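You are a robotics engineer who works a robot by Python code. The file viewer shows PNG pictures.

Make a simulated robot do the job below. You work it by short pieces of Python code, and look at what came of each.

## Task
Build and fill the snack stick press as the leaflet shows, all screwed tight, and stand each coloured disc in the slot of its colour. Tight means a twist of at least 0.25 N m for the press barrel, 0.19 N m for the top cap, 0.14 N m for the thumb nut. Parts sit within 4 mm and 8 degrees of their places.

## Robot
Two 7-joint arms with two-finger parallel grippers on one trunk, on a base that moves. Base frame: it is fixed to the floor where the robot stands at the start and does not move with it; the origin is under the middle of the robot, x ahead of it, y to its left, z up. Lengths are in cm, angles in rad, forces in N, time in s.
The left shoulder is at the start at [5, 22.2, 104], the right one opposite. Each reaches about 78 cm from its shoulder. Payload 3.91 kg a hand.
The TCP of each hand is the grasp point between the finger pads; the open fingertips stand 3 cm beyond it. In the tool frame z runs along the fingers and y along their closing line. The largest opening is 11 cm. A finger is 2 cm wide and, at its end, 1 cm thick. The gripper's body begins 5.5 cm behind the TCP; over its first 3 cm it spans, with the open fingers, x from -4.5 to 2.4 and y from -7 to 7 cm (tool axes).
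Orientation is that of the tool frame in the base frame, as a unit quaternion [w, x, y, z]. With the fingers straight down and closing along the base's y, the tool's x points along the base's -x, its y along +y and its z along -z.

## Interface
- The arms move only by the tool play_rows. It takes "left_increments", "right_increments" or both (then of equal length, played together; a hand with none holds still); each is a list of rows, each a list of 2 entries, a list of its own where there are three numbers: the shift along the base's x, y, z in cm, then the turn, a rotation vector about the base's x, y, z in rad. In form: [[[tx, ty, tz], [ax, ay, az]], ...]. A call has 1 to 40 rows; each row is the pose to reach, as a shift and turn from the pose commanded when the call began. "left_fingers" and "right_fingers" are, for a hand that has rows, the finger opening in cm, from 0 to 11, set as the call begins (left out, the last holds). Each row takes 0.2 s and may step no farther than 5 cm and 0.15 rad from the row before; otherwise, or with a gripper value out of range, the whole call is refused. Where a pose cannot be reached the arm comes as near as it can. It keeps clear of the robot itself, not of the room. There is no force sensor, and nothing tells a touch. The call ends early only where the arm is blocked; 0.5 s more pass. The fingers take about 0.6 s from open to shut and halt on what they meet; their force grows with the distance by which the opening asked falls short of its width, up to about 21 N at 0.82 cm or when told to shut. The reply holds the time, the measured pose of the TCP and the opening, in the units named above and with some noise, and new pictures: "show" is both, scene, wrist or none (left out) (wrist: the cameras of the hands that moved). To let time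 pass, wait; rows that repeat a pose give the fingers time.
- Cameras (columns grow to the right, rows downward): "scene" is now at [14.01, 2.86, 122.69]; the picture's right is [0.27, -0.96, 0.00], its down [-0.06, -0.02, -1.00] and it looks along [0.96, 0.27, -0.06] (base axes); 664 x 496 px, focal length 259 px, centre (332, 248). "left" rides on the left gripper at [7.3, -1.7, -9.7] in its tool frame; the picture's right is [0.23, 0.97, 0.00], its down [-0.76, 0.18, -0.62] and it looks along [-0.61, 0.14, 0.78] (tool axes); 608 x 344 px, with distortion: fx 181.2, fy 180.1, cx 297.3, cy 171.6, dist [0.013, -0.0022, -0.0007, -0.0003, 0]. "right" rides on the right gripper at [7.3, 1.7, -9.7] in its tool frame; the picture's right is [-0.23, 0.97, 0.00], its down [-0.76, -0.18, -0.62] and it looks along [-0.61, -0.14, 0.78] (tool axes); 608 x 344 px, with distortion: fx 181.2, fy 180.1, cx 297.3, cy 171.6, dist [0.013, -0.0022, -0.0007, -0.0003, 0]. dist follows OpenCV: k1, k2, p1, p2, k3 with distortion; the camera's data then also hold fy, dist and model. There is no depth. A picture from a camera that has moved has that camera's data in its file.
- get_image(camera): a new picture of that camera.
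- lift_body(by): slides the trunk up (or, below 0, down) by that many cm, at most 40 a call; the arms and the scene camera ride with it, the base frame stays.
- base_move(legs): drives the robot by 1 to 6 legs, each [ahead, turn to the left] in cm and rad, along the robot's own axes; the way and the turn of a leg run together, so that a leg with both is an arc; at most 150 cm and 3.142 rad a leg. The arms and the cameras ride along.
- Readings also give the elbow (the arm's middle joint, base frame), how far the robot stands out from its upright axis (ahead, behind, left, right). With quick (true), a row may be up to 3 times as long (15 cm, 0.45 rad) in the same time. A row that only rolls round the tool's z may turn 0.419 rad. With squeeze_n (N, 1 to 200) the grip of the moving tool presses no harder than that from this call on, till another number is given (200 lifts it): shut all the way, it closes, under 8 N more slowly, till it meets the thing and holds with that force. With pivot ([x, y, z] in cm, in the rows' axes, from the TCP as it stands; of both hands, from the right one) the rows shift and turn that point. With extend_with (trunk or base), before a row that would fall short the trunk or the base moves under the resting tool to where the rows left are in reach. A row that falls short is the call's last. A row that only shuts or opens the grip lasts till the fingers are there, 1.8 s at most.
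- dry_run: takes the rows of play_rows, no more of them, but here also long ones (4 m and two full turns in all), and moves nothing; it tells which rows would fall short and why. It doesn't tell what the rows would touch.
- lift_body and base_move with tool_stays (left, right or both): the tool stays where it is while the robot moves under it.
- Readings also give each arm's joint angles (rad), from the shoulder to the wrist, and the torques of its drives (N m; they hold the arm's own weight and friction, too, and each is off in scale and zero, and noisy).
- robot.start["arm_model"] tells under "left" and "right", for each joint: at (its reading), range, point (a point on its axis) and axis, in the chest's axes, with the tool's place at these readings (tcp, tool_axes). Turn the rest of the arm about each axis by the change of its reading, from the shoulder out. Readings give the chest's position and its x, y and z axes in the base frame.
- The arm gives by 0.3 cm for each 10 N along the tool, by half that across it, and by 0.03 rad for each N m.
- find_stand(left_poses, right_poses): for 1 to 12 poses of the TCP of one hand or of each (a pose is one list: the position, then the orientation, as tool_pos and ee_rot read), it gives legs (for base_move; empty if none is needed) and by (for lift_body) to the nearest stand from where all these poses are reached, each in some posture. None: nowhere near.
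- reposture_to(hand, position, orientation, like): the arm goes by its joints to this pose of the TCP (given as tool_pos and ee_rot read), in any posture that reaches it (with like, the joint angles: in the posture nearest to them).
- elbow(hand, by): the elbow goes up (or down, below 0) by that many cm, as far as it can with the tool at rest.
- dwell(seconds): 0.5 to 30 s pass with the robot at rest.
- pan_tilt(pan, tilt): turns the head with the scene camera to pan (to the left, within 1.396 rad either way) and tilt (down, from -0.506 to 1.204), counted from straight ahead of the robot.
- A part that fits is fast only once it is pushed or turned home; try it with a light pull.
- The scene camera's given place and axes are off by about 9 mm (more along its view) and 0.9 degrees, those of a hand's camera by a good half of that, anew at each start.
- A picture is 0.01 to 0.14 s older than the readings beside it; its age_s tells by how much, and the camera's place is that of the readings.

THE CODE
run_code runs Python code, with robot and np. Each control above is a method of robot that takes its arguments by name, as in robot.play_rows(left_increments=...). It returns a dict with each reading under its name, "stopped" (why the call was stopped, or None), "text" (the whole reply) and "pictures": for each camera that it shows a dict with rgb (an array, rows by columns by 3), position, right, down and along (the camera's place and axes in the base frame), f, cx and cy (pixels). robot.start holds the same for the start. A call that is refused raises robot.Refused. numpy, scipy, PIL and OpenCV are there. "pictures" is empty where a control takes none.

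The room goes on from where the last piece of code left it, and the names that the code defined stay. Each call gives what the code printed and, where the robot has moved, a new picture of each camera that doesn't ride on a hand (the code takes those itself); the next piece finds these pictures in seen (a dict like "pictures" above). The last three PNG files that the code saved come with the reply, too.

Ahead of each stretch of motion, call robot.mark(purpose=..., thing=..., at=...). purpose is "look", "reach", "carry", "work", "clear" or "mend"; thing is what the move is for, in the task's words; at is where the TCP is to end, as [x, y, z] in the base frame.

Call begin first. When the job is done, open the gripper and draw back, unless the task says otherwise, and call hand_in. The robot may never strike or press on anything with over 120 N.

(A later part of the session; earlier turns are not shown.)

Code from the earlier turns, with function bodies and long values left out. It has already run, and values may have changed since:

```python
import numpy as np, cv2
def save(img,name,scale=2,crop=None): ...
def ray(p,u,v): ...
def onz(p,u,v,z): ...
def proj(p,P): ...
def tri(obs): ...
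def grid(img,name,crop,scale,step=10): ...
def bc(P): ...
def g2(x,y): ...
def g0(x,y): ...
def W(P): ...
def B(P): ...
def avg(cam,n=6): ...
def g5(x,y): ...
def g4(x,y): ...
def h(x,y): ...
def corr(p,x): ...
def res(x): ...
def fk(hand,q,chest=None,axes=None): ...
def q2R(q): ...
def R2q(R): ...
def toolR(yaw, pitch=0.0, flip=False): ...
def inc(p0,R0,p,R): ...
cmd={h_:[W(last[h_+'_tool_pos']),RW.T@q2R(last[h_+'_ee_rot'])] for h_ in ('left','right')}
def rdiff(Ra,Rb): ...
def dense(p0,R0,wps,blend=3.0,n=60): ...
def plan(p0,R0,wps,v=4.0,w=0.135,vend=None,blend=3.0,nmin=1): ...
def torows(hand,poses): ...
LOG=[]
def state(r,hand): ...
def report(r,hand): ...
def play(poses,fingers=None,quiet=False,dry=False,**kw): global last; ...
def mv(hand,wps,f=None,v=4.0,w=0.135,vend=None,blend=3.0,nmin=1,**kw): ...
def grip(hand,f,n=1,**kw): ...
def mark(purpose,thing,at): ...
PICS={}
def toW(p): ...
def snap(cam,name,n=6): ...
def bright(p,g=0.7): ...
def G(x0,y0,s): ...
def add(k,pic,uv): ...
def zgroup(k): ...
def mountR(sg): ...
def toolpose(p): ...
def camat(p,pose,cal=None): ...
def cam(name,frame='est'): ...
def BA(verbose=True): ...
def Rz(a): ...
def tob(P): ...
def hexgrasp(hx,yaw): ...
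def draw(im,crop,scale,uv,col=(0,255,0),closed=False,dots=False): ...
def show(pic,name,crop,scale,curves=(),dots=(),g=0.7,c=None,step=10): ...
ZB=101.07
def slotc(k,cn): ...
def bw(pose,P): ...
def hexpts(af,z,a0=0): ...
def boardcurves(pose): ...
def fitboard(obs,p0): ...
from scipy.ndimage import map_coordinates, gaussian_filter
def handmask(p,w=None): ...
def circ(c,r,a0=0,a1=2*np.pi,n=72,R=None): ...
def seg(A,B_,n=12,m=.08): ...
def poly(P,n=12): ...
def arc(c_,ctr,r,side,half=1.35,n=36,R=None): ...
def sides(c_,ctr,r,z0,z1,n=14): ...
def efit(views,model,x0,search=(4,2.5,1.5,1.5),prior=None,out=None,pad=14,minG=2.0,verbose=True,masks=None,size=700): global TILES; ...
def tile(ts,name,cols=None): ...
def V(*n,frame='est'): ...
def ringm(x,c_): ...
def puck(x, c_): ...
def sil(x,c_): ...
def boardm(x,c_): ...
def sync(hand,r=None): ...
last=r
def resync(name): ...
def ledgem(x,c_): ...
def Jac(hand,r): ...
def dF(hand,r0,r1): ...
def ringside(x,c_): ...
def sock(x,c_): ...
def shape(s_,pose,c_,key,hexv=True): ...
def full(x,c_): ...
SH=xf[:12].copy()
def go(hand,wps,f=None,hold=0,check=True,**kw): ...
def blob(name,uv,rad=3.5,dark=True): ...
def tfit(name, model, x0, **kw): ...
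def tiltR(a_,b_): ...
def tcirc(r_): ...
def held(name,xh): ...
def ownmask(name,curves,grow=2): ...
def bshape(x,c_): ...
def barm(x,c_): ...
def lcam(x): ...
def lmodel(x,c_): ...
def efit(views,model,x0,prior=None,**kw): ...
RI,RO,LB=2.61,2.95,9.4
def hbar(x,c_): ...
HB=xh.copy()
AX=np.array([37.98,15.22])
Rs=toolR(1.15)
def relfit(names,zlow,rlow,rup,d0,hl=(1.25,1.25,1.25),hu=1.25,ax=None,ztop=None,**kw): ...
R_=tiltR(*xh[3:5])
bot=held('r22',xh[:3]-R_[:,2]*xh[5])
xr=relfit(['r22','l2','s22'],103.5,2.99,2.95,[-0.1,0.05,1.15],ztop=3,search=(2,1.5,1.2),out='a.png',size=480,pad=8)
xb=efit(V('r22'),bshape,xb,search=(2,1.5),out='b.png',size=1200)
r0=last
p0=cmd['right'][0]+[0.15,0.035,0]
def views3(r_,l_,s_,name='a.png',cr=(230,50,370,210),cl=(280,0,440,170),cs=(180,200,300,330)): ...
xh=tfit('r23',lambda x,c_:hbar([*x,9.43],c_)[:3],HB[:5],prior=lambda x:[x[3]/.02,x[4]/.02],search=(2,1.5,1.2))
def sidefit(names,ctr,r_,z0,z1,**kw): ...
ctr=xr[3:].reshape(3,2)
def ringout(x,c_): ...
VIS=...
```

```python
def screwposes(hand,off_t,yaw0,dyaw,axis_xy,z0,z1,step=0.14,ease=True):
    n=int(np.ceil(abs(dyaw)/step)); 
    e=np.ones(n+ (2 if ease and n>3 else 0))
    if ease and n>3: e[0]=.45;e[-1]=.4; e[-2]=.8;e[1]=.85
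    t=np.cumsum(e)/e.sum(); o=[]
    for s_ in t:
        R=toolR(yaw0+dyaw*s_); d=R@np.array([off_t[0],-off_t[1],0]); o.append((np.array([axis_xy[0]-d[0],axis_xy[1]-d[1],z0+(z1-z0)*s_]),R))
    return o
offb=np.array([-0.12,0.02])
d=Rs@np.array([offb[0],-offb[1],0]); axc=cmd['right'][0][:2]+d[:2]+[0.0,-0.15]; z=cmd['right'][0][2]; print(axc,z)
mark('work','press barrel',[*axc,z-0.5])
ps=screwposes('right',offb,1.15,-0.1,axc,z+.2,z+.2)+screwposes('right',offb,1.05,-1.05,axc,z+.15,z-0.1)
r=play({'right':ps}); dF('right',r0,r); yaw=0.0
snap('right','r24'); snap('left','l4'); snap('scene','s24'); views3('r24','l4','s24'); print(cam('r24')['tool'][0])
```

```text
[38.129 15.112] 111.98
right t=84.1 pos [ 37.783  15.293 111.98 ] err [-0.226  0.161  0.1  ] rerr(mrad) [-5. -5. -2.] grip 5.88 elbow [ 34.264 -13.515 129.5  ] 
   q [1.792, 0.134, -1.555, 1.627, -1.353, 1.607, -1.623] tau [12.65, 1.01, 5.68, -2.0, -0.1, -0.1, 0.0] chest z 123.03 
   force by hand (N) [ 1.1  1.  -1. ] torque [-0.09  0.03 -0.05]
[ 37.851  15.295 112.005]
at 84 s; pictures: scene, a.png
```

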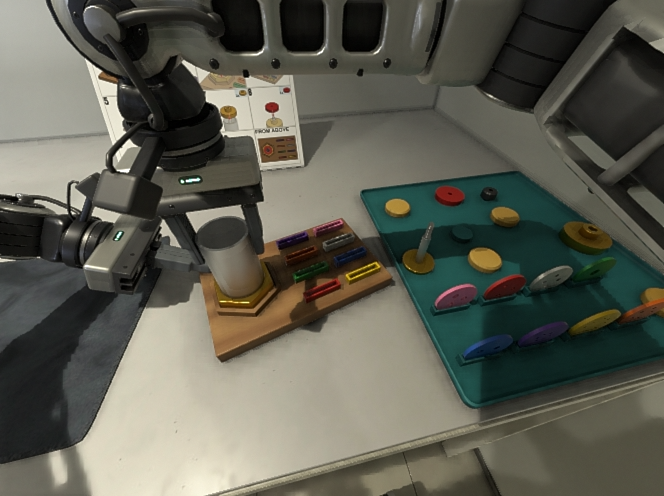

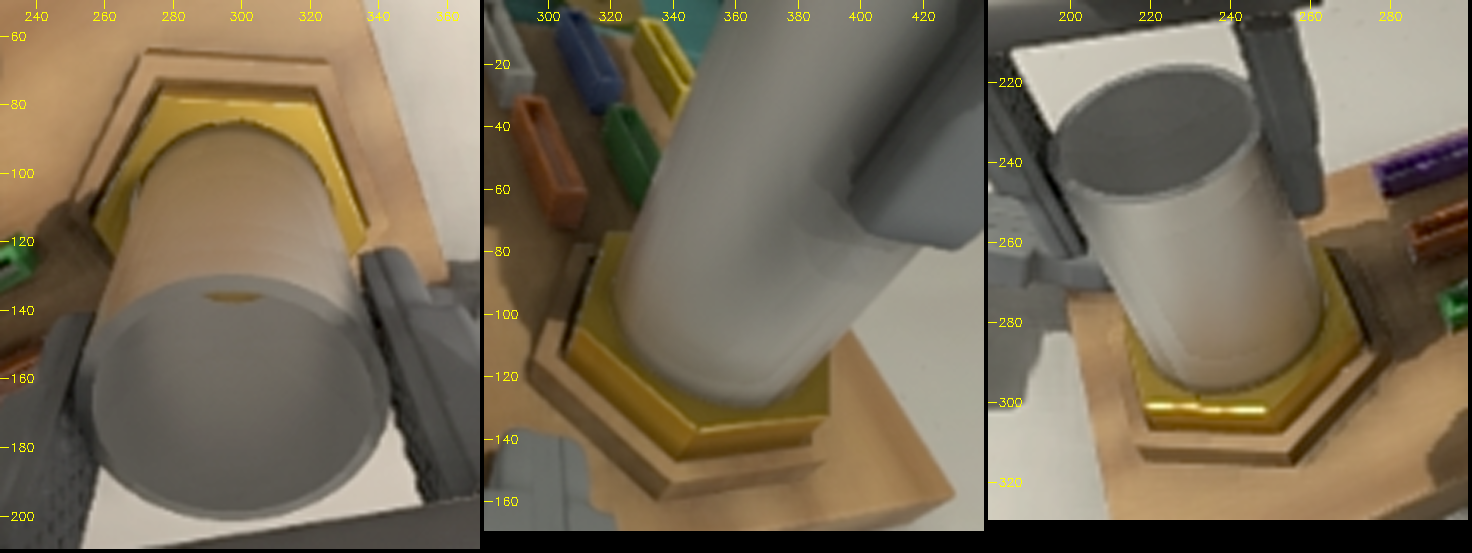

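```python
z=cmd['right'][0][2]
ps=screwposes('right',offb,0.0,-1.7,axc,z-.2,z-0.45)
r=play({'right':ps},squeeze_n=12); dF('right',r0,r); yaw=-1.7
snap('right','r25'); snap('left','l5'); snap('scene','s25'); views3('r25','l5','s25'); print(cam('r25')['tool'][0],cmd['right'][0])
xh=tfit('r25',lambda x,c_:hbar([*x,9.43],c_)[:3],HB[:5],prior=lambda x:[x[3]/.02,x[4]/.02],search=(2,1.5,1.2))
```

```text
right t=87.4 pos [ 37.888  15.207 111.68 ] err [-0.276 -0.022  0.25 ] rerr(mrad) [2. 1. 4.] grip 5.88 elbow [ 33.608 -13.322 132.32 ] 
   q [1.885, 0.134, -1.672, 1.627, -1.26, 1.497, 0.037] tau [11.76, 2.2, 4.77, -2.46, -0.24, -0.15, 0.06] chest z 123.07 
   force by hand (N) [ 3.1 -0.1 -3.4] torque [ 0.14  0.23 -0.12]
[ 37.91   15.2   111.629] [ 38.164  15.228 111.43 ]
fit [-0.101  0.009  0.411 -0.002 -0.004] sd [0.057 0.018 0.084 0.009 0.016] n [92] med px 0.0
at 87 s; pictures: scene, a.png
```

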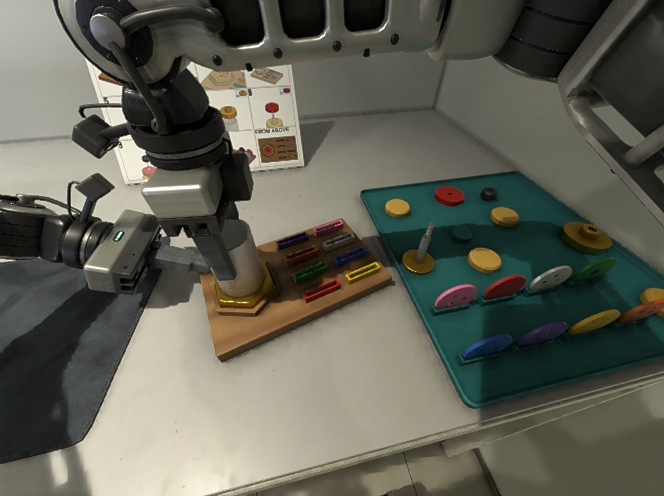

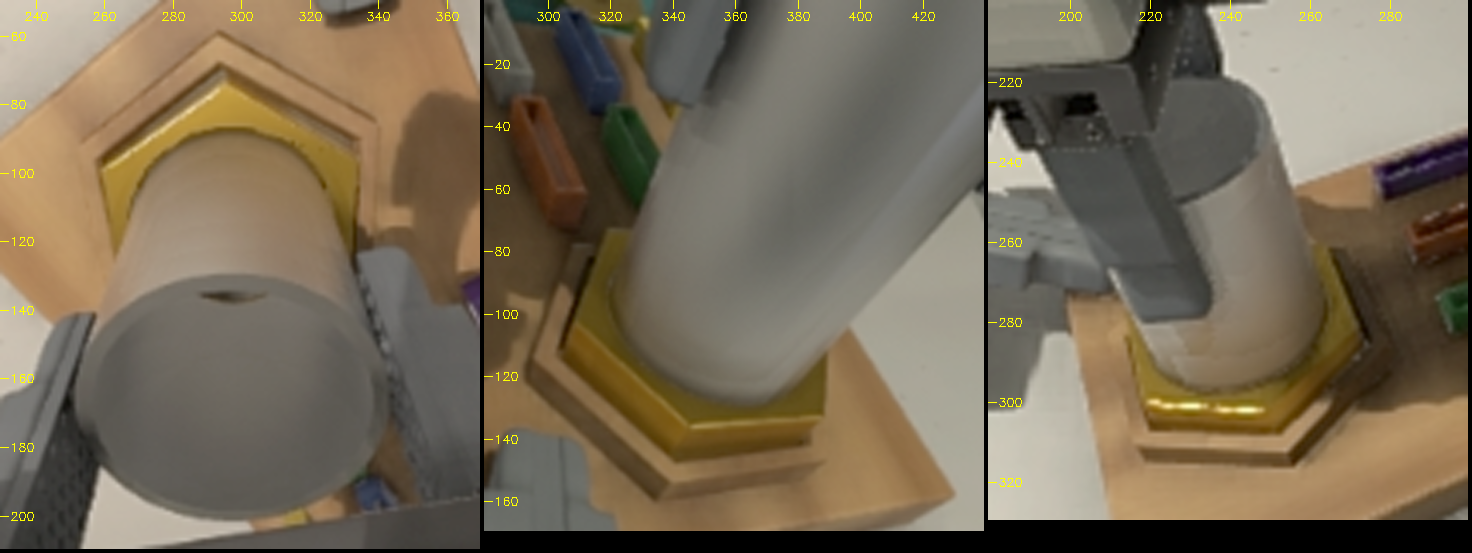

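```python
z=cmd['right'][0][2]
ps=screwposes('right',offb,-1.7,-2.8,axc+[-0.04,0],z-.05,z-0.35)
r=play({'right':ps},squeeze_n=9); dF('right',r0,r); yaw=-4.5
snap('right','r26'); snap('left','l6'); snap('scene','s26'); views3('r26','l6','s26'); print(cam('r26')['tool'][0],cmd['right'][0])
xh=tfit('r26',lambda x,c_:hbar([*x,9.43],c_)[:3],HB[:5],prior=lambda x:[x[3]/.02,x[4]/.02],search=(2,1.5,1.2))
print([ (q['right_joint angles'][6],q['right_joint torques'][6]) for q in LOG[-14:]])
```

```text
right t=92.0 pos [ 37.87  15.03 111.54] err [-0.225  0.04   0.46 ] rerr(mrad) [2. 1. 5.] grip 5.91 elbow [ 30.271 -11.154 139.37 ] 
   q [2.185, 0.056, -2.005, 1.63, -0.935, 1.215, 2.688] tau [9.57, 1.73, 2.59, -2.43, 0.01, -0.15, 0.06] chest z 122.76 
   force by hand (N) [ 5.5 -1.1 -8.4] torque [ 0.3   0.77 -0.14]
[ 37.894  14.982 111.463] [ 38.095  14.99  111.08 ]
fit [-0.114  0.011  0.454  0.003 -0.004] sd [0.045 0.014 0.064 0.009 0.014] n [93] med px 0.0
[(0.644, -0.01), (0.648, -0.01), (0.646, -0.02), (1.299, -0.02), (1.309, 0.04), (1.309, -0.03), (-3.002, 0.02), (-2.806, 0.02), (-2.803, -0.04), (-2.77, -0.05), (-2.768, -0.06), (-1.623, 0.0), (0.037, 0.06), (2.688, 0.06)]
at 92 s; pictures: scene, a.png
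```

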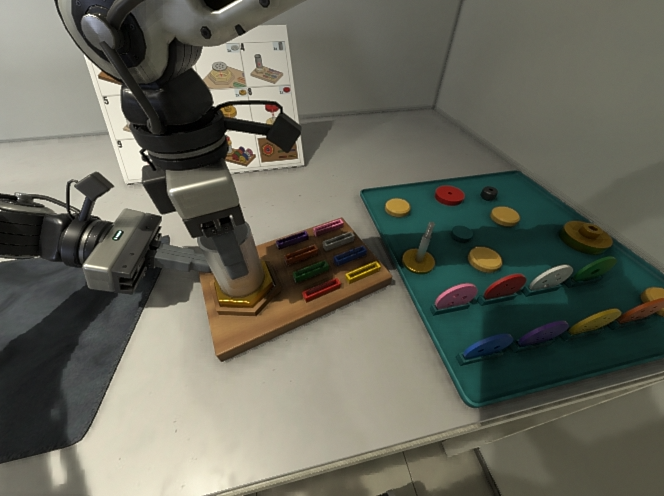

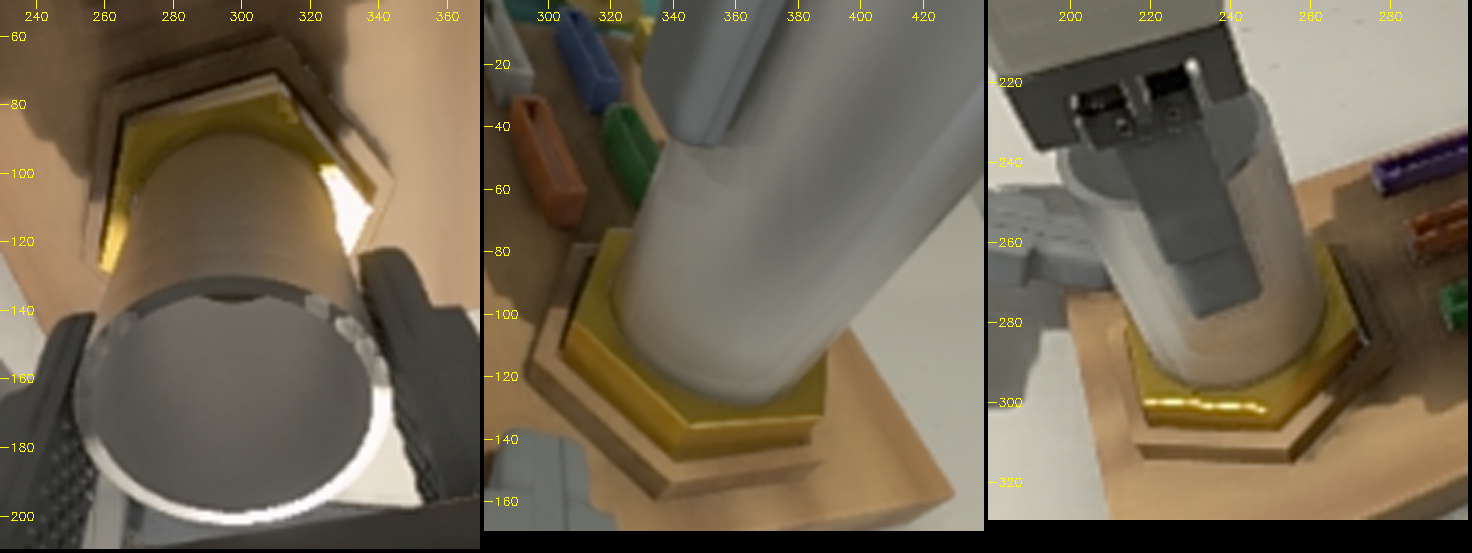

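```python
def roll(hand,dyaw,step=0.4):
    p,R=cmd[hand]; n=int(np.ceil(abs(dyaw)/step+.9)); e=np.ones(n); e[0]=.55; e[-1]=.55
    return [(p.copy(),Rz(dyaw*s_)@R) for s_ in np.cumsum(e)/e.sum()]
axc=np.array([38.04,15.11]); z=111.2
play({'right':[(np.array([*axc,z]),toolR(-4.5))]*2},{'right':7.0},quiet=True)
ps=roll('right',5.45); play({'right':ps},dry=True)
rfree=play({'right':ps}); yaw=0.95
r=grip('right',0,squeeze_n=9); dF('right',rfree,r)
snap('right','r27')
xh=tfit('r27',lambda x,c_:hbar([*x,9.43],c_)[:3],[0,0,.7,0,0],prior=lambda x:[x[3]/.02,x[4]/.02],search=(3,2,1.5,1.2),out='a.png'); print(held('r27',xh))
```

```text
dry 15 rows: every row is in reach
right t=95.9 pos [ 37.677  15.272 111.33 ] err [-0.363  0.162  0.13 ] rerr(mrad) [2. 1. 2.] grip 6.98 elbow [ 34.724 -13.185 128.07 ] 
   q [1.738, 0.138, -1.51, 1.634, -1.398, 1.641, -2.569] tau [11.68, 0.42, 5.52, -1.05, -0.05, -0.02, 0.03] chest z 122.76 
right t=96.9 pos [ 37.9    15.104 111.29 ] err [-0.14  -0.006  0.09 ] rerr(mrad) [ 2. -1.  2.] grip 5.85 elbow [ 34.527 -13.374 127.92 ] 
   q [1.738, 0.141, -1.511, 1.635, -1.4, 1.639, -2.571] tau [11.48, 0.67, 5.1, -0.87, 0.3, 0.03, -0.01] chest z 122.76 
   force by hand (N) [-0.8 -0.9 -0.8] torque [0.12 0.17 0.04]
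fit [-0.007  0.018  0.684 -0.005 -0.009] sd [0.054 0.017 0.074 0.009 0.014] n [92] med px 0.01
[ 37.888  15.096 111.985]
at 97 s; pictures: scene, a.png
```

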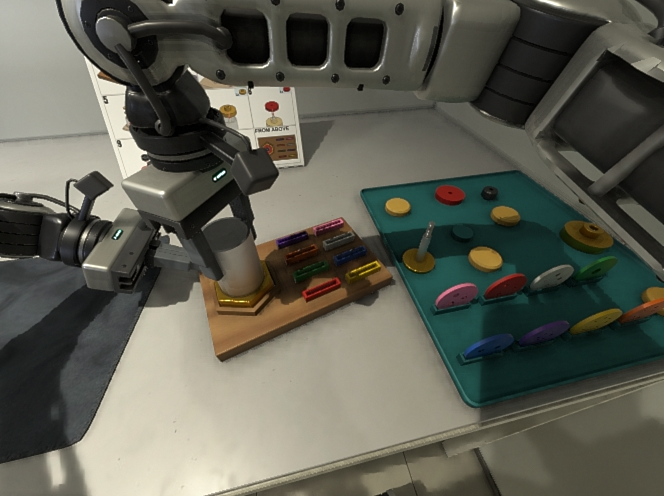

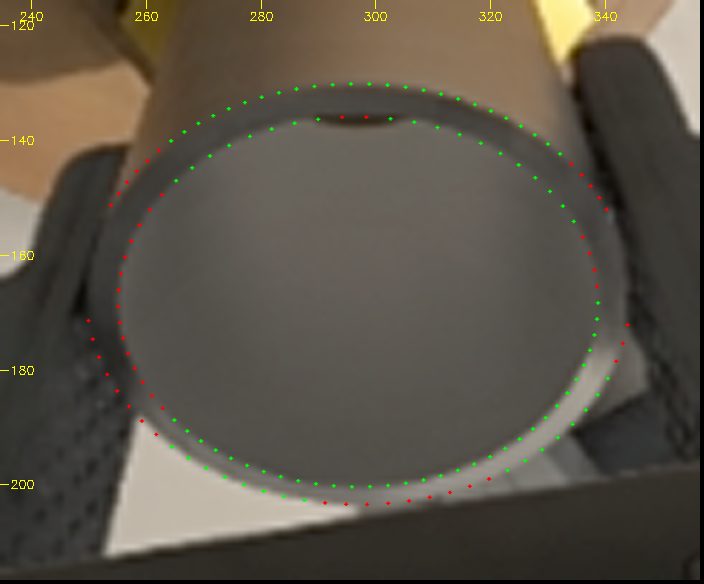

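```python
def turn(hand,dyaw,dz,step=0.26):
    p,R=cmd[hand]; n=int(np.ceil((abs(dyaw)-.24)/step)); e=np.r_[.12,np.full(n,(abs(dyaw)-.24)/n),.12]; a_=np.cumsum(e)*np.sign(dyaw)
    return [(p+[0,0,dz],Rz(x_)@R) for x_ in a_]
r=play({'right':turn('right',-2.7,-0.2)}); dF('right',rfree,r)
snap('right','r28'); snap('left','l7'); snap('scene','s28'); views3('r28','l7','s28')
xh=tfit('r28',lambda x,c_:hbar([*x,9.43],c_)[:3],xh,prior=lambda x:[x[3]/.02,x[4]/.02],search=(3,2,1.5,1.2)); print(held('r28',xh))
```

```text
right t=99.7 pos [ 37.931  15.286 111.18 ] err [-0.109  0.176  0.18 ] rerr(mrad) [-4. -0.  1.] grip 5.87 elbow [ 33.496 -13.016 131.76 ] 
   q [1.89, 0.131, -1.682, 1.628, -1.258, 1.491, 0.093] tau [10.68, 0.26, 4.3, -1.57, 0.13, -0.37, 0.03] chest z 122.8 
   force by hand (N) [ 1.5  1.3 -3.8] torque [ 0.1   0.39 -0.01]
fit [-0.055  0.002  0.659  0.001 -0.005] sd [0.061 0.019 0.087 0.01  0.017] n [82] med px 0.0
[ 37.889  15.143 111.82 ]
at 100 s; pictures: scene, a.png
```

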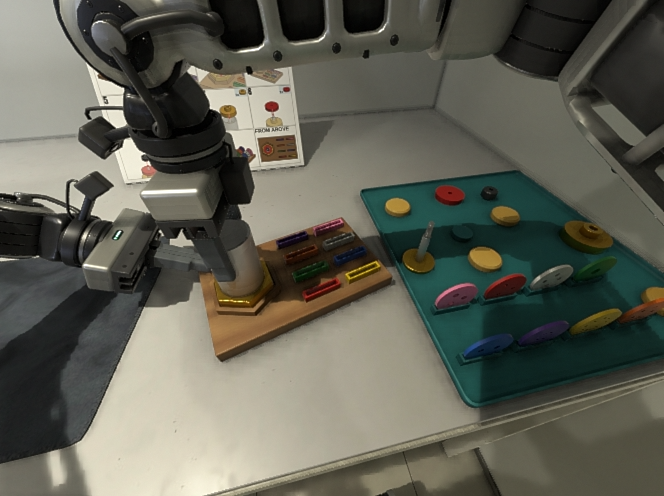

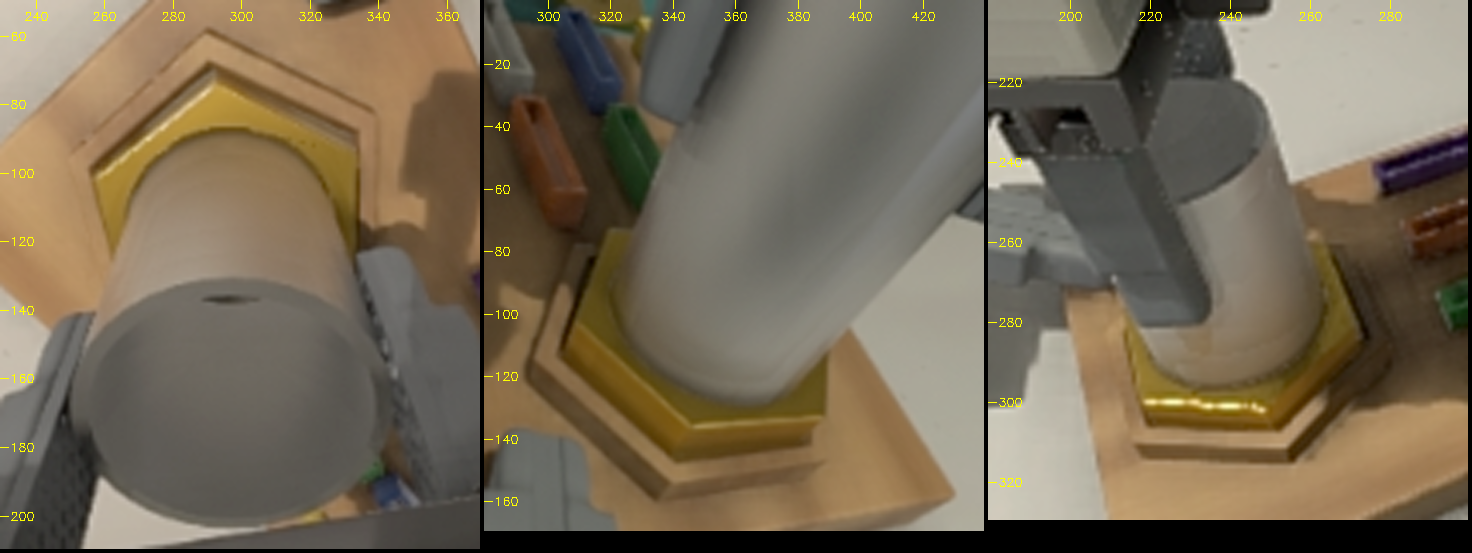

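```python
r=play({'right':turn('right',-2.75,-0.12)}); dF('right',rfree,r)
snap('right','r29'); snap('left','l8'); snap('scene','s29'); views3('r29','l8','s29')
xh=tfit('r29',lambda x,c_:hbar([*x,9.43],c_)[:3],xh,prior=lambda x:[x[3]/.02,x[4]/.02],search=(3,2,1.5,1.2)); print(held('r29',xh))
```

```text
right t=102.4 pos [ 37.912  15.186 111.06 ] err [-0.128  0.076  0.18 ] rerr(mrad) [-0. -3.  2.] grip 5.82 elbow [ 30.441 -11.083 138.99 ] 
   q [2.159, 0.061, -1.988, 1.639, -0.97, 1.218, 2.716] tau [10.47, 1.55, 3.79, -2.23, 0.35, 0.02, 0.07] chest z 122.96 
   force by hand (N) [ 3.1 -1.5 -2. ] torque [ 0.3   0.86 -0.07]
fit [ 0.006  0.014  0.743  0.003 -0.007] sd [0.046 0.012 0.063 0.008 0.013] n [87] med px 0.01
[ 37.888  15.208 111.823]
at 102 s; pictures: scene, a.png
```

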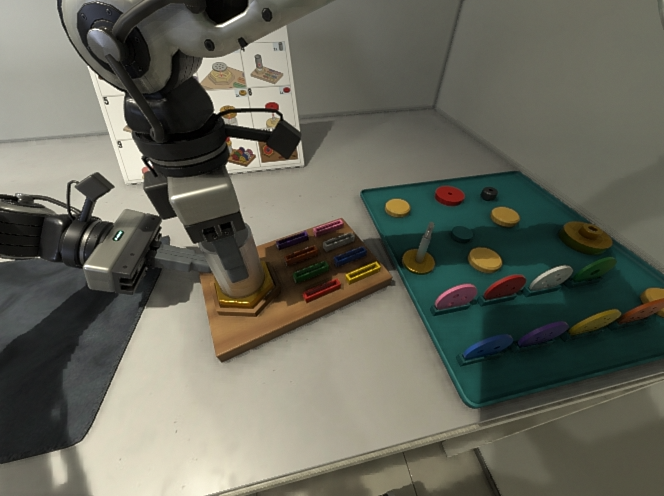

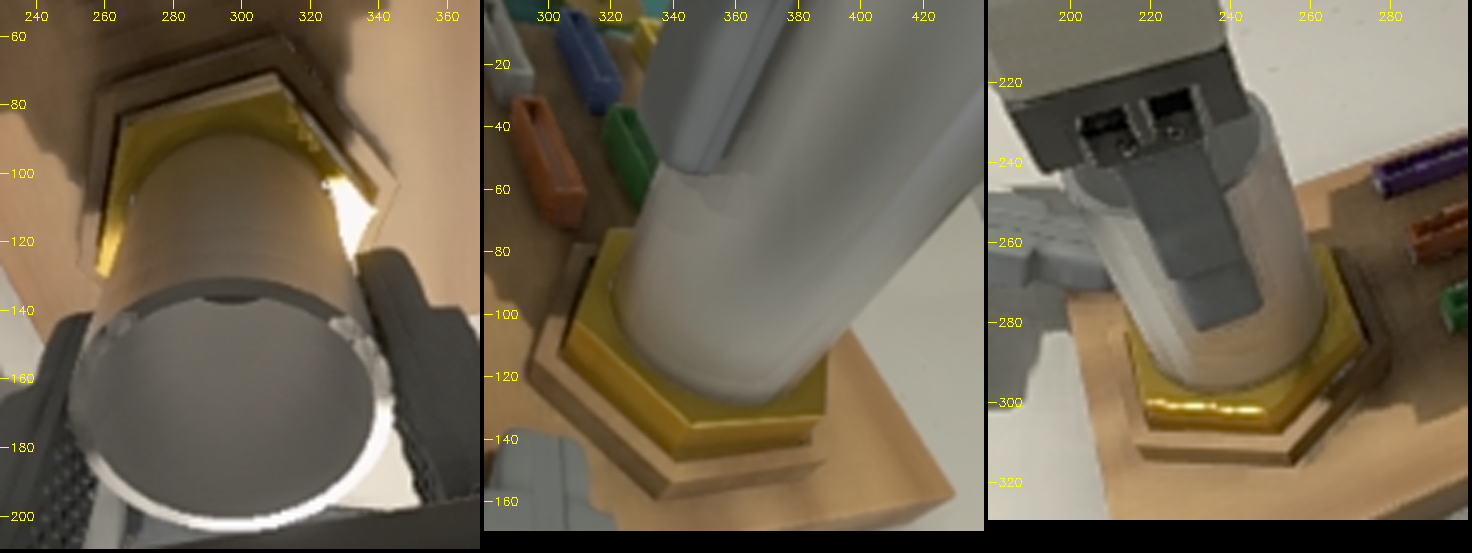

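```python
def bshape2(x,c_): return shape(SH,x,c_,('b',id(c_)),False)
for k in ('r24','r25','r26','r28','r29'):
    VIS={}; c_=cam(k); xb_=efit([(k,c_)],bshape2,[37.93,15.17,.24,.15],search=(3,2,1.5),verbose=False)
    tp=c_['tool'][0]; z0={'r24':.41,'r25':.41,'r26':.45}.get(k,.7)
    xt_=efit([(k,c_)],lambda x,c_:[circ(x[:3],RI),arc(c_,x[:3],RO,'far',1.6),arc(c_,x[:3],RO,'near',1.0)],[*held(k,[-.1 if z0<.5 else 0,0,z0])],search=(2,1.5,1.2),verbose=False)
    print(k,xb_,'top rel. board',(xt_-[xb_[0],xb_[1],ZB+xb_[3]]))
# head camera: rim rows relative to the stand
T=[]
for k in ('s24','s25','s26','s28','s29'):
    VIS={}; c_=cam(k); xb_=efit([(k,c_)],bshape2,[37.85,15.1,.24,.2],search=(2,1.5),verbose=False,prior=lambda x:(x[3]-.2)/.01); print(k,xb_)
    T.append(show(k,None,(190,205,270,310),4.5,step=20))
tile(T,'a.png',5)
def enh(k,crop,s_):
    x0,y0,x1,y1=crop; g=PICS[k]['rgb'][y0:y1,x0:x1].astype(float).mean(2); g=gaussian_filter(g,.6)-gaussian_filter(g,4)
    return cv2.resize(np.dstack([np.clip(128+g*25,0,255).astype(np.uint8)]*3),None,fx=s_,fy=s_,interpolation=cv2.INTER_CUBIC)
tile([enh(k,(245,80,350,205),3.5) for k in ('r24','r25','r26','r27','r28','r29')],'b.png',3)
```

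```text
r24 [37.913 15.199  0.244  0.307] top rel. board [ 0.05   0.077 11.028]
r25 [37.853 15.16   0.24   0.22 ] top rel. board [ 0.032 -0.079 10.72 ]
r26 [37.868 15.121  0.238  0.191] top rel. board [ 0.012 -0.016 10.645]
r28 [37.863 15.219  0.24   0.209] top rel. board [ 0.024 -0.081 10.534]
r29 [37.954 15.115  0.238  0.231] top rel. board [-0.065  0.112 10.495]
s24 [37.909 15.056  0.244  0.204]
s25 [37.855 15.049  0.246  0.203]
s26 [37.869 15.059  0.246  0.204]
s28 [37.852 15.056  0.246  0.205]
s29 [37.863 15.054  0.246  0.203]
at 102 s; pictures: a.png, b.png
```

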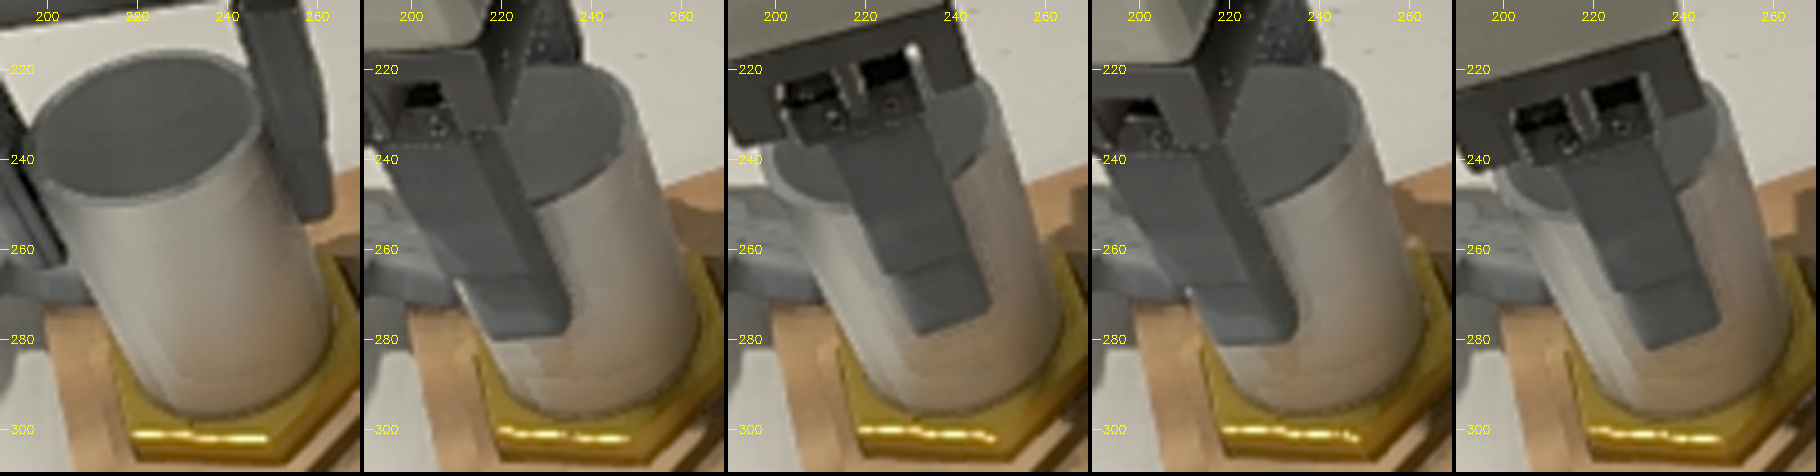

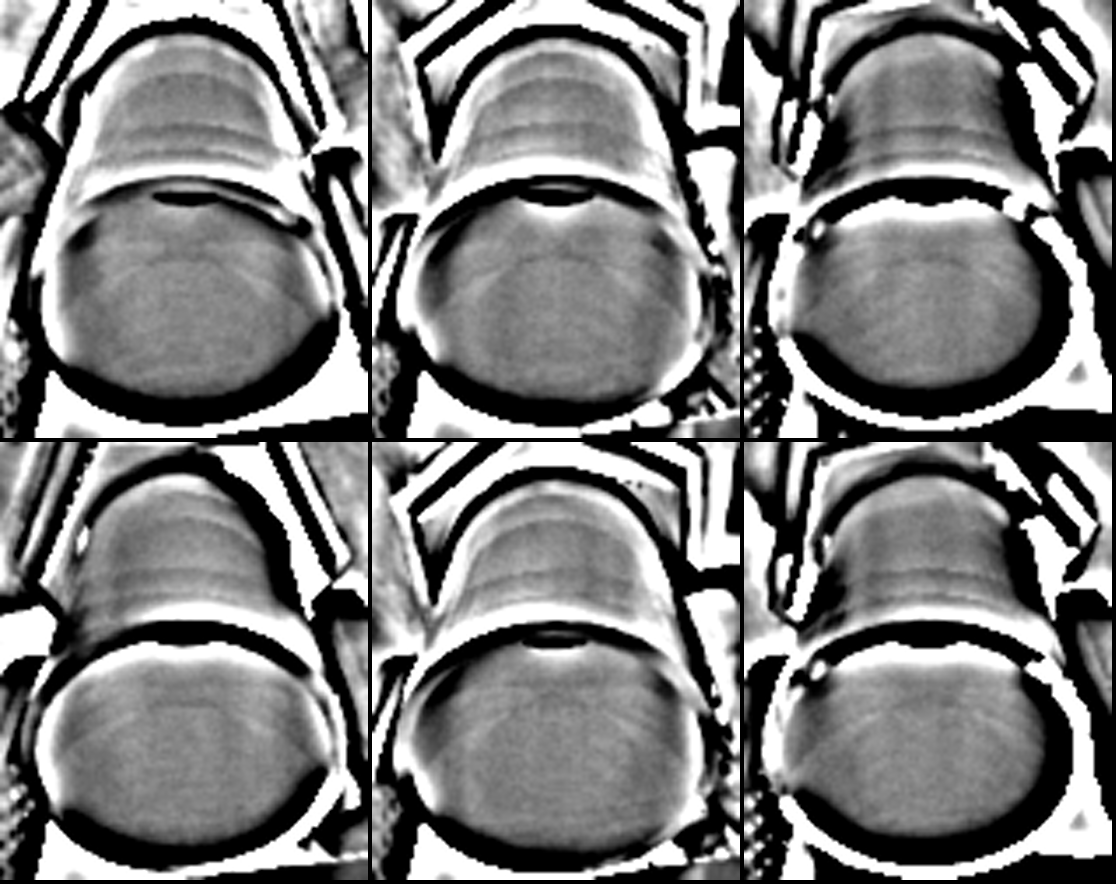

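```python
grip('right',7.0,quiet=True)
rfree=play({'right':roll('right',5.2)},quiet=True)
r=grip('right',0,squeeze_n=9)
tot=0
for k in range(3):
    r=play({'right':turn('right',-1.75,-0.05)}); tot+=1.75
    if r['right_joint torques'][6]>0.2: break
print(tot)
snap('right','r30'); snap('left','l9'); snap('scene','s30'); views3('r30','l9','s30')
def toph(k,z0):
    global VIS
    VIS={}; c_=cam(k); xb_=efit([(k,c_)],bshape2,[37.93,15.17,.24,.15],search=(3,2,1.5),verbose=False)
    xt_=efit([(k,c_)],lambda x,c_:[circ(x[:3],RI),arc(c_,x[:3],RO,'far',1.6),arc(c_,x[:3],RO,'near',1.0)],[*held(k,[0,0,z0])],search=(3,2,1.5,1.2),verbose=False)
    print(k,xb_,'top rel. board',(xt_-[xb_[0],xb_[1],ZB+xb_[3]]),xt_)
toph('r30',.8)
```

```text
right t=107.5 pos [ 37.843  15.387 110.96 ] err [-0.197  0.277  0.08 ] rerr(mrad) [ 0. -2.  5.] grip 5.89 elbow [ 34.49 -13.78 128.17] 
   q [1.742, 0.14, -1.529, 1.641, -1.401, 1.623, -2.323] tau [12.07, -0.21, 5.86, -1.18, 0.21, -0.3, 0.03] chest z 122.98 
right t=109.5 pos [ 37.838  15.4   110.91 ] err [-0.202  0.29   0.08 ] rerr(mrad) [ 0. -3.  1.] grip 5.86 elbow [ 34.044 -13.392 130.63 ] 
   q [1.836, 0.14, -1.628, 1.637, -1.312, 1.534, -0.59] tau [12.29, 0.54, 5.59, -1.22, 0.27, 0.05, 0.05] chest z 122.83 
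right t=111.6 pos [ 37.879  15.08  110.86 ] err [-0.161 -0.03   0.08 ] rerr(mrad) [0. 0. 4.] grip 5.86 elbow [ 32.887 -12.788 133.85 ] 
   q [1.96, 0.12, -1.773, 1.635, -1.189, 1.407, 1.115] tau [11.73, 0.93, 5.65, -2.35, 0.5, -0.25, 0.04] chest z 122.97 
right t=113.6 pos [ 37.744  15.147 110.76 ] err [-0.296  0.037  0.03 ] rerr(mrad) [ 1. -2. -0.] grip 5.86 elbow [ 30.729 -11.223 138.55 ] 
   q [2.154, 0.061, -1.988, 1.639, -0.976, 1.22, 2.77] tau [10.29, 1.18, 4.21, -2.71, 0.35, -0.45, 0.07] chest z 122.93 
5.25
r30 [37.816 14.998  0.239  0.202] top rel. board [-0.07   0.181 10.332] [ 37.746  15.178 111.604]
at 114 s; pictures: scene, a.png
```

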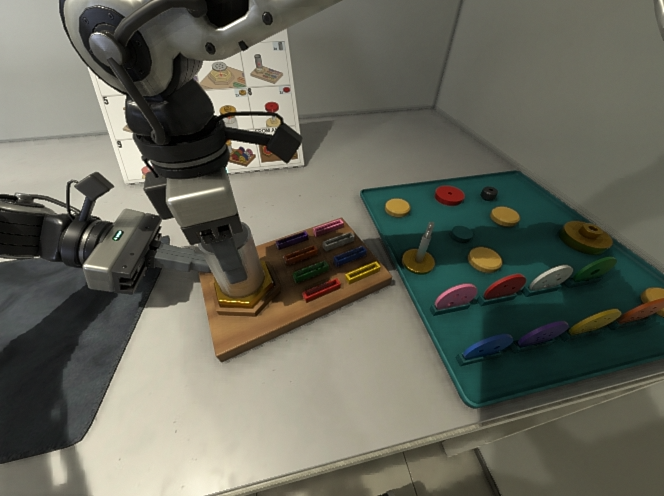

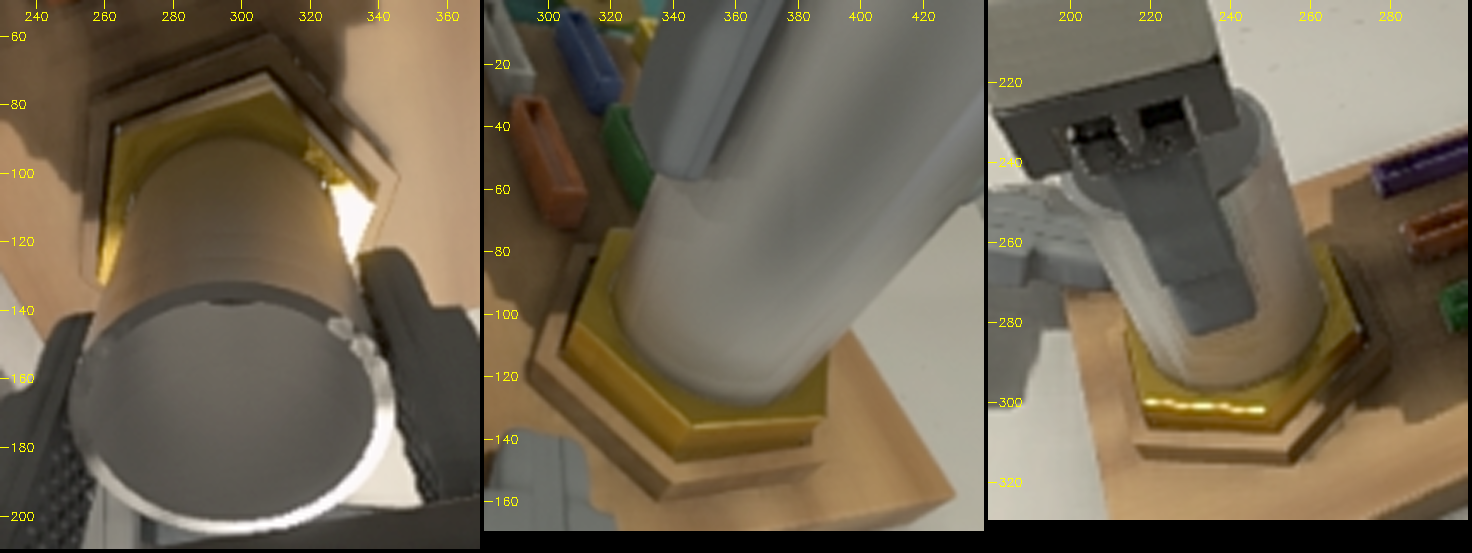

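```python
grip('right',7.0,quiet=True)
rfree=play({'right':roll('right',4.2)},quiet=True)
r=grip('right',0,squeeze_n=9)
tot=0
for k in range(3):
    r=play({'right':turn('right',-1.4,-0.04)}); tot+=1.4
    if r['right_joint torques'][6]>0.2: break
print(tot)
snap('right','r31'); snap('left','l10'); snap('scene','s31'); views3('r31','l10','s31')
toph('r31',.85)
```

```text
right t=118.0 pos [ 37.735  15.15  110.73 ] err [-0.305  0.04   0.   ] rerr(mrad) [-2. -6.  3.] grip 5.83 elbow [ 34.351 -13.41  129.34 ] 
   q [1.789, 0.141, -1.585, 1.642, -1.358, 1.573, -1.278] tau [11.46, 1.1, 5.83, -1.3, 0.15, 0.02, 0.02] chest z 122.9 
right t=119.8 pos [ 37.923  15.16  110.78 ] err [-0.117  0.05   0.09 ] rerr(mrad) [ 2. -4.  3.] grip 5.83 elbow [ 33.728 -13.663 131.56 ] 
   q [1.873, 0.136, -1.681, 1.641, -1.278, 1.484, 0.098] tau [11.94, 1.08, 5.36, -1.27, 0.34, 0.07, 0.01] chest z 122.94 
right t=121.5 pos [ 37.951  15.148 110.75 ] err [-0.089  0.038  0.1  ] rerr(mrad) [-2.  0. -2.] grip 5.83 elbow [ 32.432 -12.764 134.8  ] 
   q [1.99, 0.112, -1.813, 1.635, -1.159, 1.37, 1.457] tau [11.12, 1.01, 5.91, -2.6, 0.49, -0.33, 0.04] chest z 123.1 
right t=123.2 pos [ 37.811  15.152 110.63 ] err [-0.229  0.042  0.02 ] rerr(mrad) [ 1. -4.  6.] grip 5.92 elbow [ 30.751 -11.275 138.69 ] 
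   q [2.152, 0.058, -1.988, 1.642, -0.983, 1.213, 2.772] tau [11.05, 2.8, 3.9, -2.85, 0.55, 0.3, 0.26] chest z 123.04 
4.199999999999999
r31 [38.063 14.726  0.238  0.137] top rel. board [-0.137  0.443 10.216] [ 37.927  15.169 111.422]
at 123 s; pictures: scene, a.png
```

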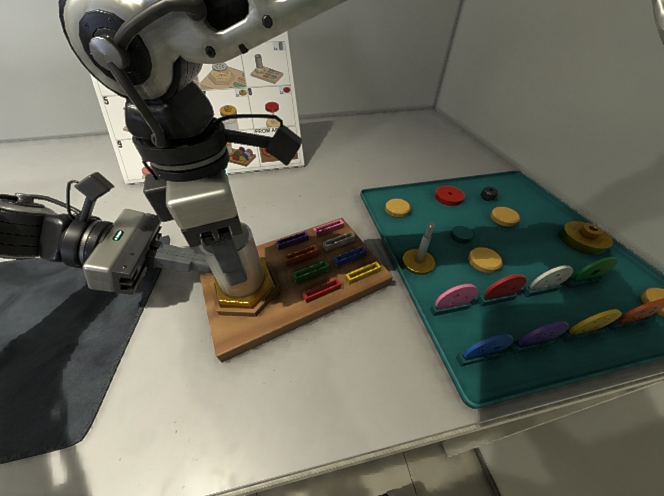

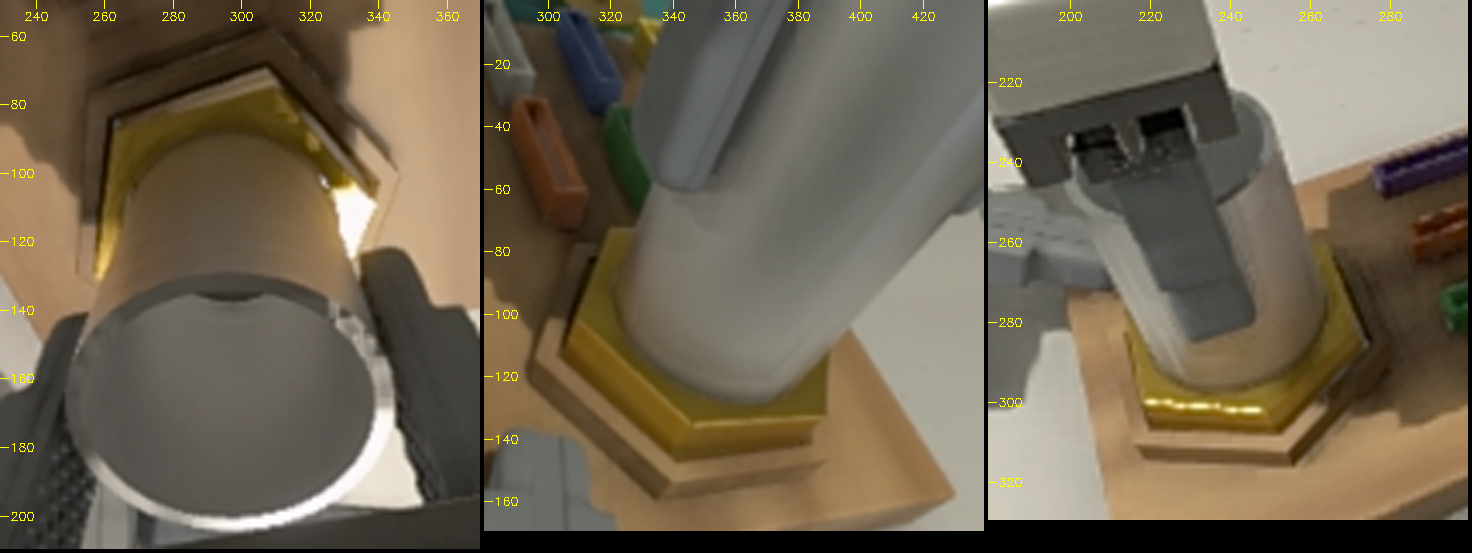

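```python
p,R=cmd['right']
r=play({'right':[(p,R),(p,Rz(-0.06)@R),(p,Rz(-0.12)@R)]},{'right':0},squeeze_n=16)
snap('right','r32'); snap('left','l11'); snap('scene','s32'); views3('r32','l11','s32')
print(r['left_joint torques'])
```

```text
right t=124.1 pos [ 37.85   15.168 110.62 ] err [-0.19   0.058  0.01 ] rerr(mrad) [ 5. -4.  8.] grip 5.9 elbow [ 30.413 -11.072 139.27 ] 
   q [2.164, 0.052, -2.004, 1.641, -0.963, 1.199, 2.875] tau [10.58, 2.41, 3.48, -2.66, 0.65, 0.39, 0.41] chest z 123.05 
[8.56, 1.77, 1.35, -1.24, -0.64, -0.57, 0.02]
at 124 s; pictures: scene, a.png
```

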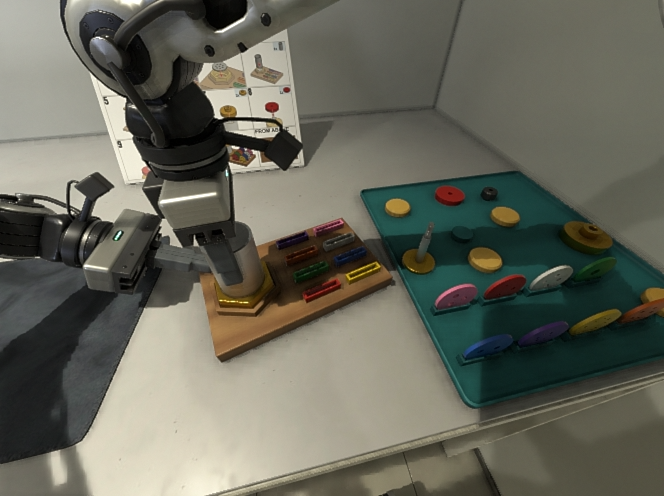

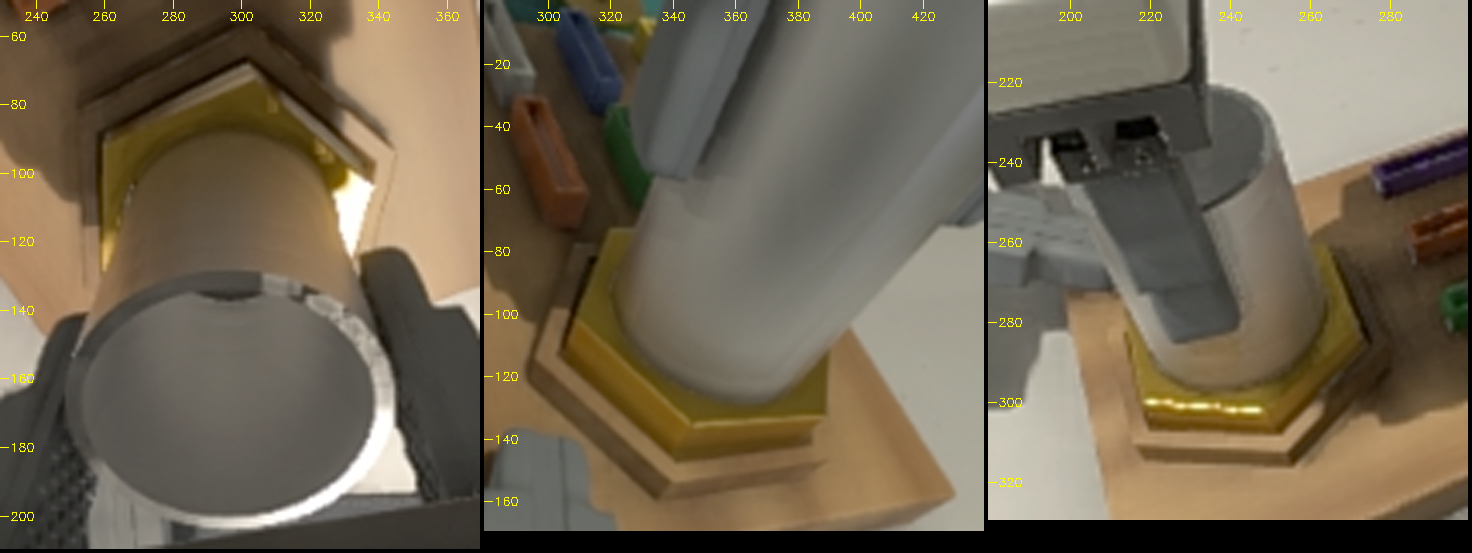

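```python
p,R=cmd['right']
r=play({'right':[(p,R),(p,Rz(-0.05)@R),(p,Rz(-0.09)@R)]},{'right':0},squeeze_n=200)
snap('right','r33'); snap('scene','s33')
def dough(x,c_): return [arc(c_,[x[0],x[1],x[2]-.12],x[3],'far',1.5),arc(c_,[x[0],x[1],x[2]-x[4]],x[3]-.05,'near',1.2)]
T=[]; DO={}
for k,(p0,vs) in dict(d3=([35.45,-22.8],('r14','s16','S5','r1')),d2=([44.3,-33.6],('r14','r20','S5','r1')),d1=([51.8,-14.55],('r1','s16','S5')),d4=([22.1,-42.45],('S5','s10','r9'))).items():
    DO[k]=efit(V(*vs),dough,[*p0,100.7,2.4,1.2],size=360,prior=(lambda x:[(x[2]-100.7)/.05]) if k=='d4' else None,search=(3,2,1.5)); T+=TILES[:3]
tile(T,'a.png',4)
```

```text
right t=124.9 pos [ 37.854  15.123 110.64 ] err [-0.186  0.013  0.03 ] rerr(mrad) [ 8. -5. 14.] grip 5.83 elbow [ 30.096 -11.028 139.15 ] 
   q [2.176, 0.051, -2.016, 1.644, -0.949, 1.187, 2.953] tau [10.51, 2.9, 3.75, -2.16, 0.71, 0.35, 0.32] chest z 123.05 
fit [ 35.507 -22.857 100.873   2.317   1.37 ] sd [0.017 0.019 0.047 0.031 0.092] n [67, 70, 68, 63] med px 0.2
fit [ 44.349 -33.599 100.81    2.404   1.048] sd [0.014 0.02  0.048 0.02  0.08 ] n [72, 26, 65, 71] med px 0.21
fit [ 51.812 -14.592 100.907   2.32    1.332] sd [0.025 0.021 0.053 0.02  0.081] n [71, 70, 69] med px 0.21
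fit [ 22.274 -42.955 100.574   2.367   1.374] sd [0.042 0.146 0.1   0.052 0.14 ] n [67, 38, 0] med px 0.04
at 125 s; pictures: scene, a.png
```

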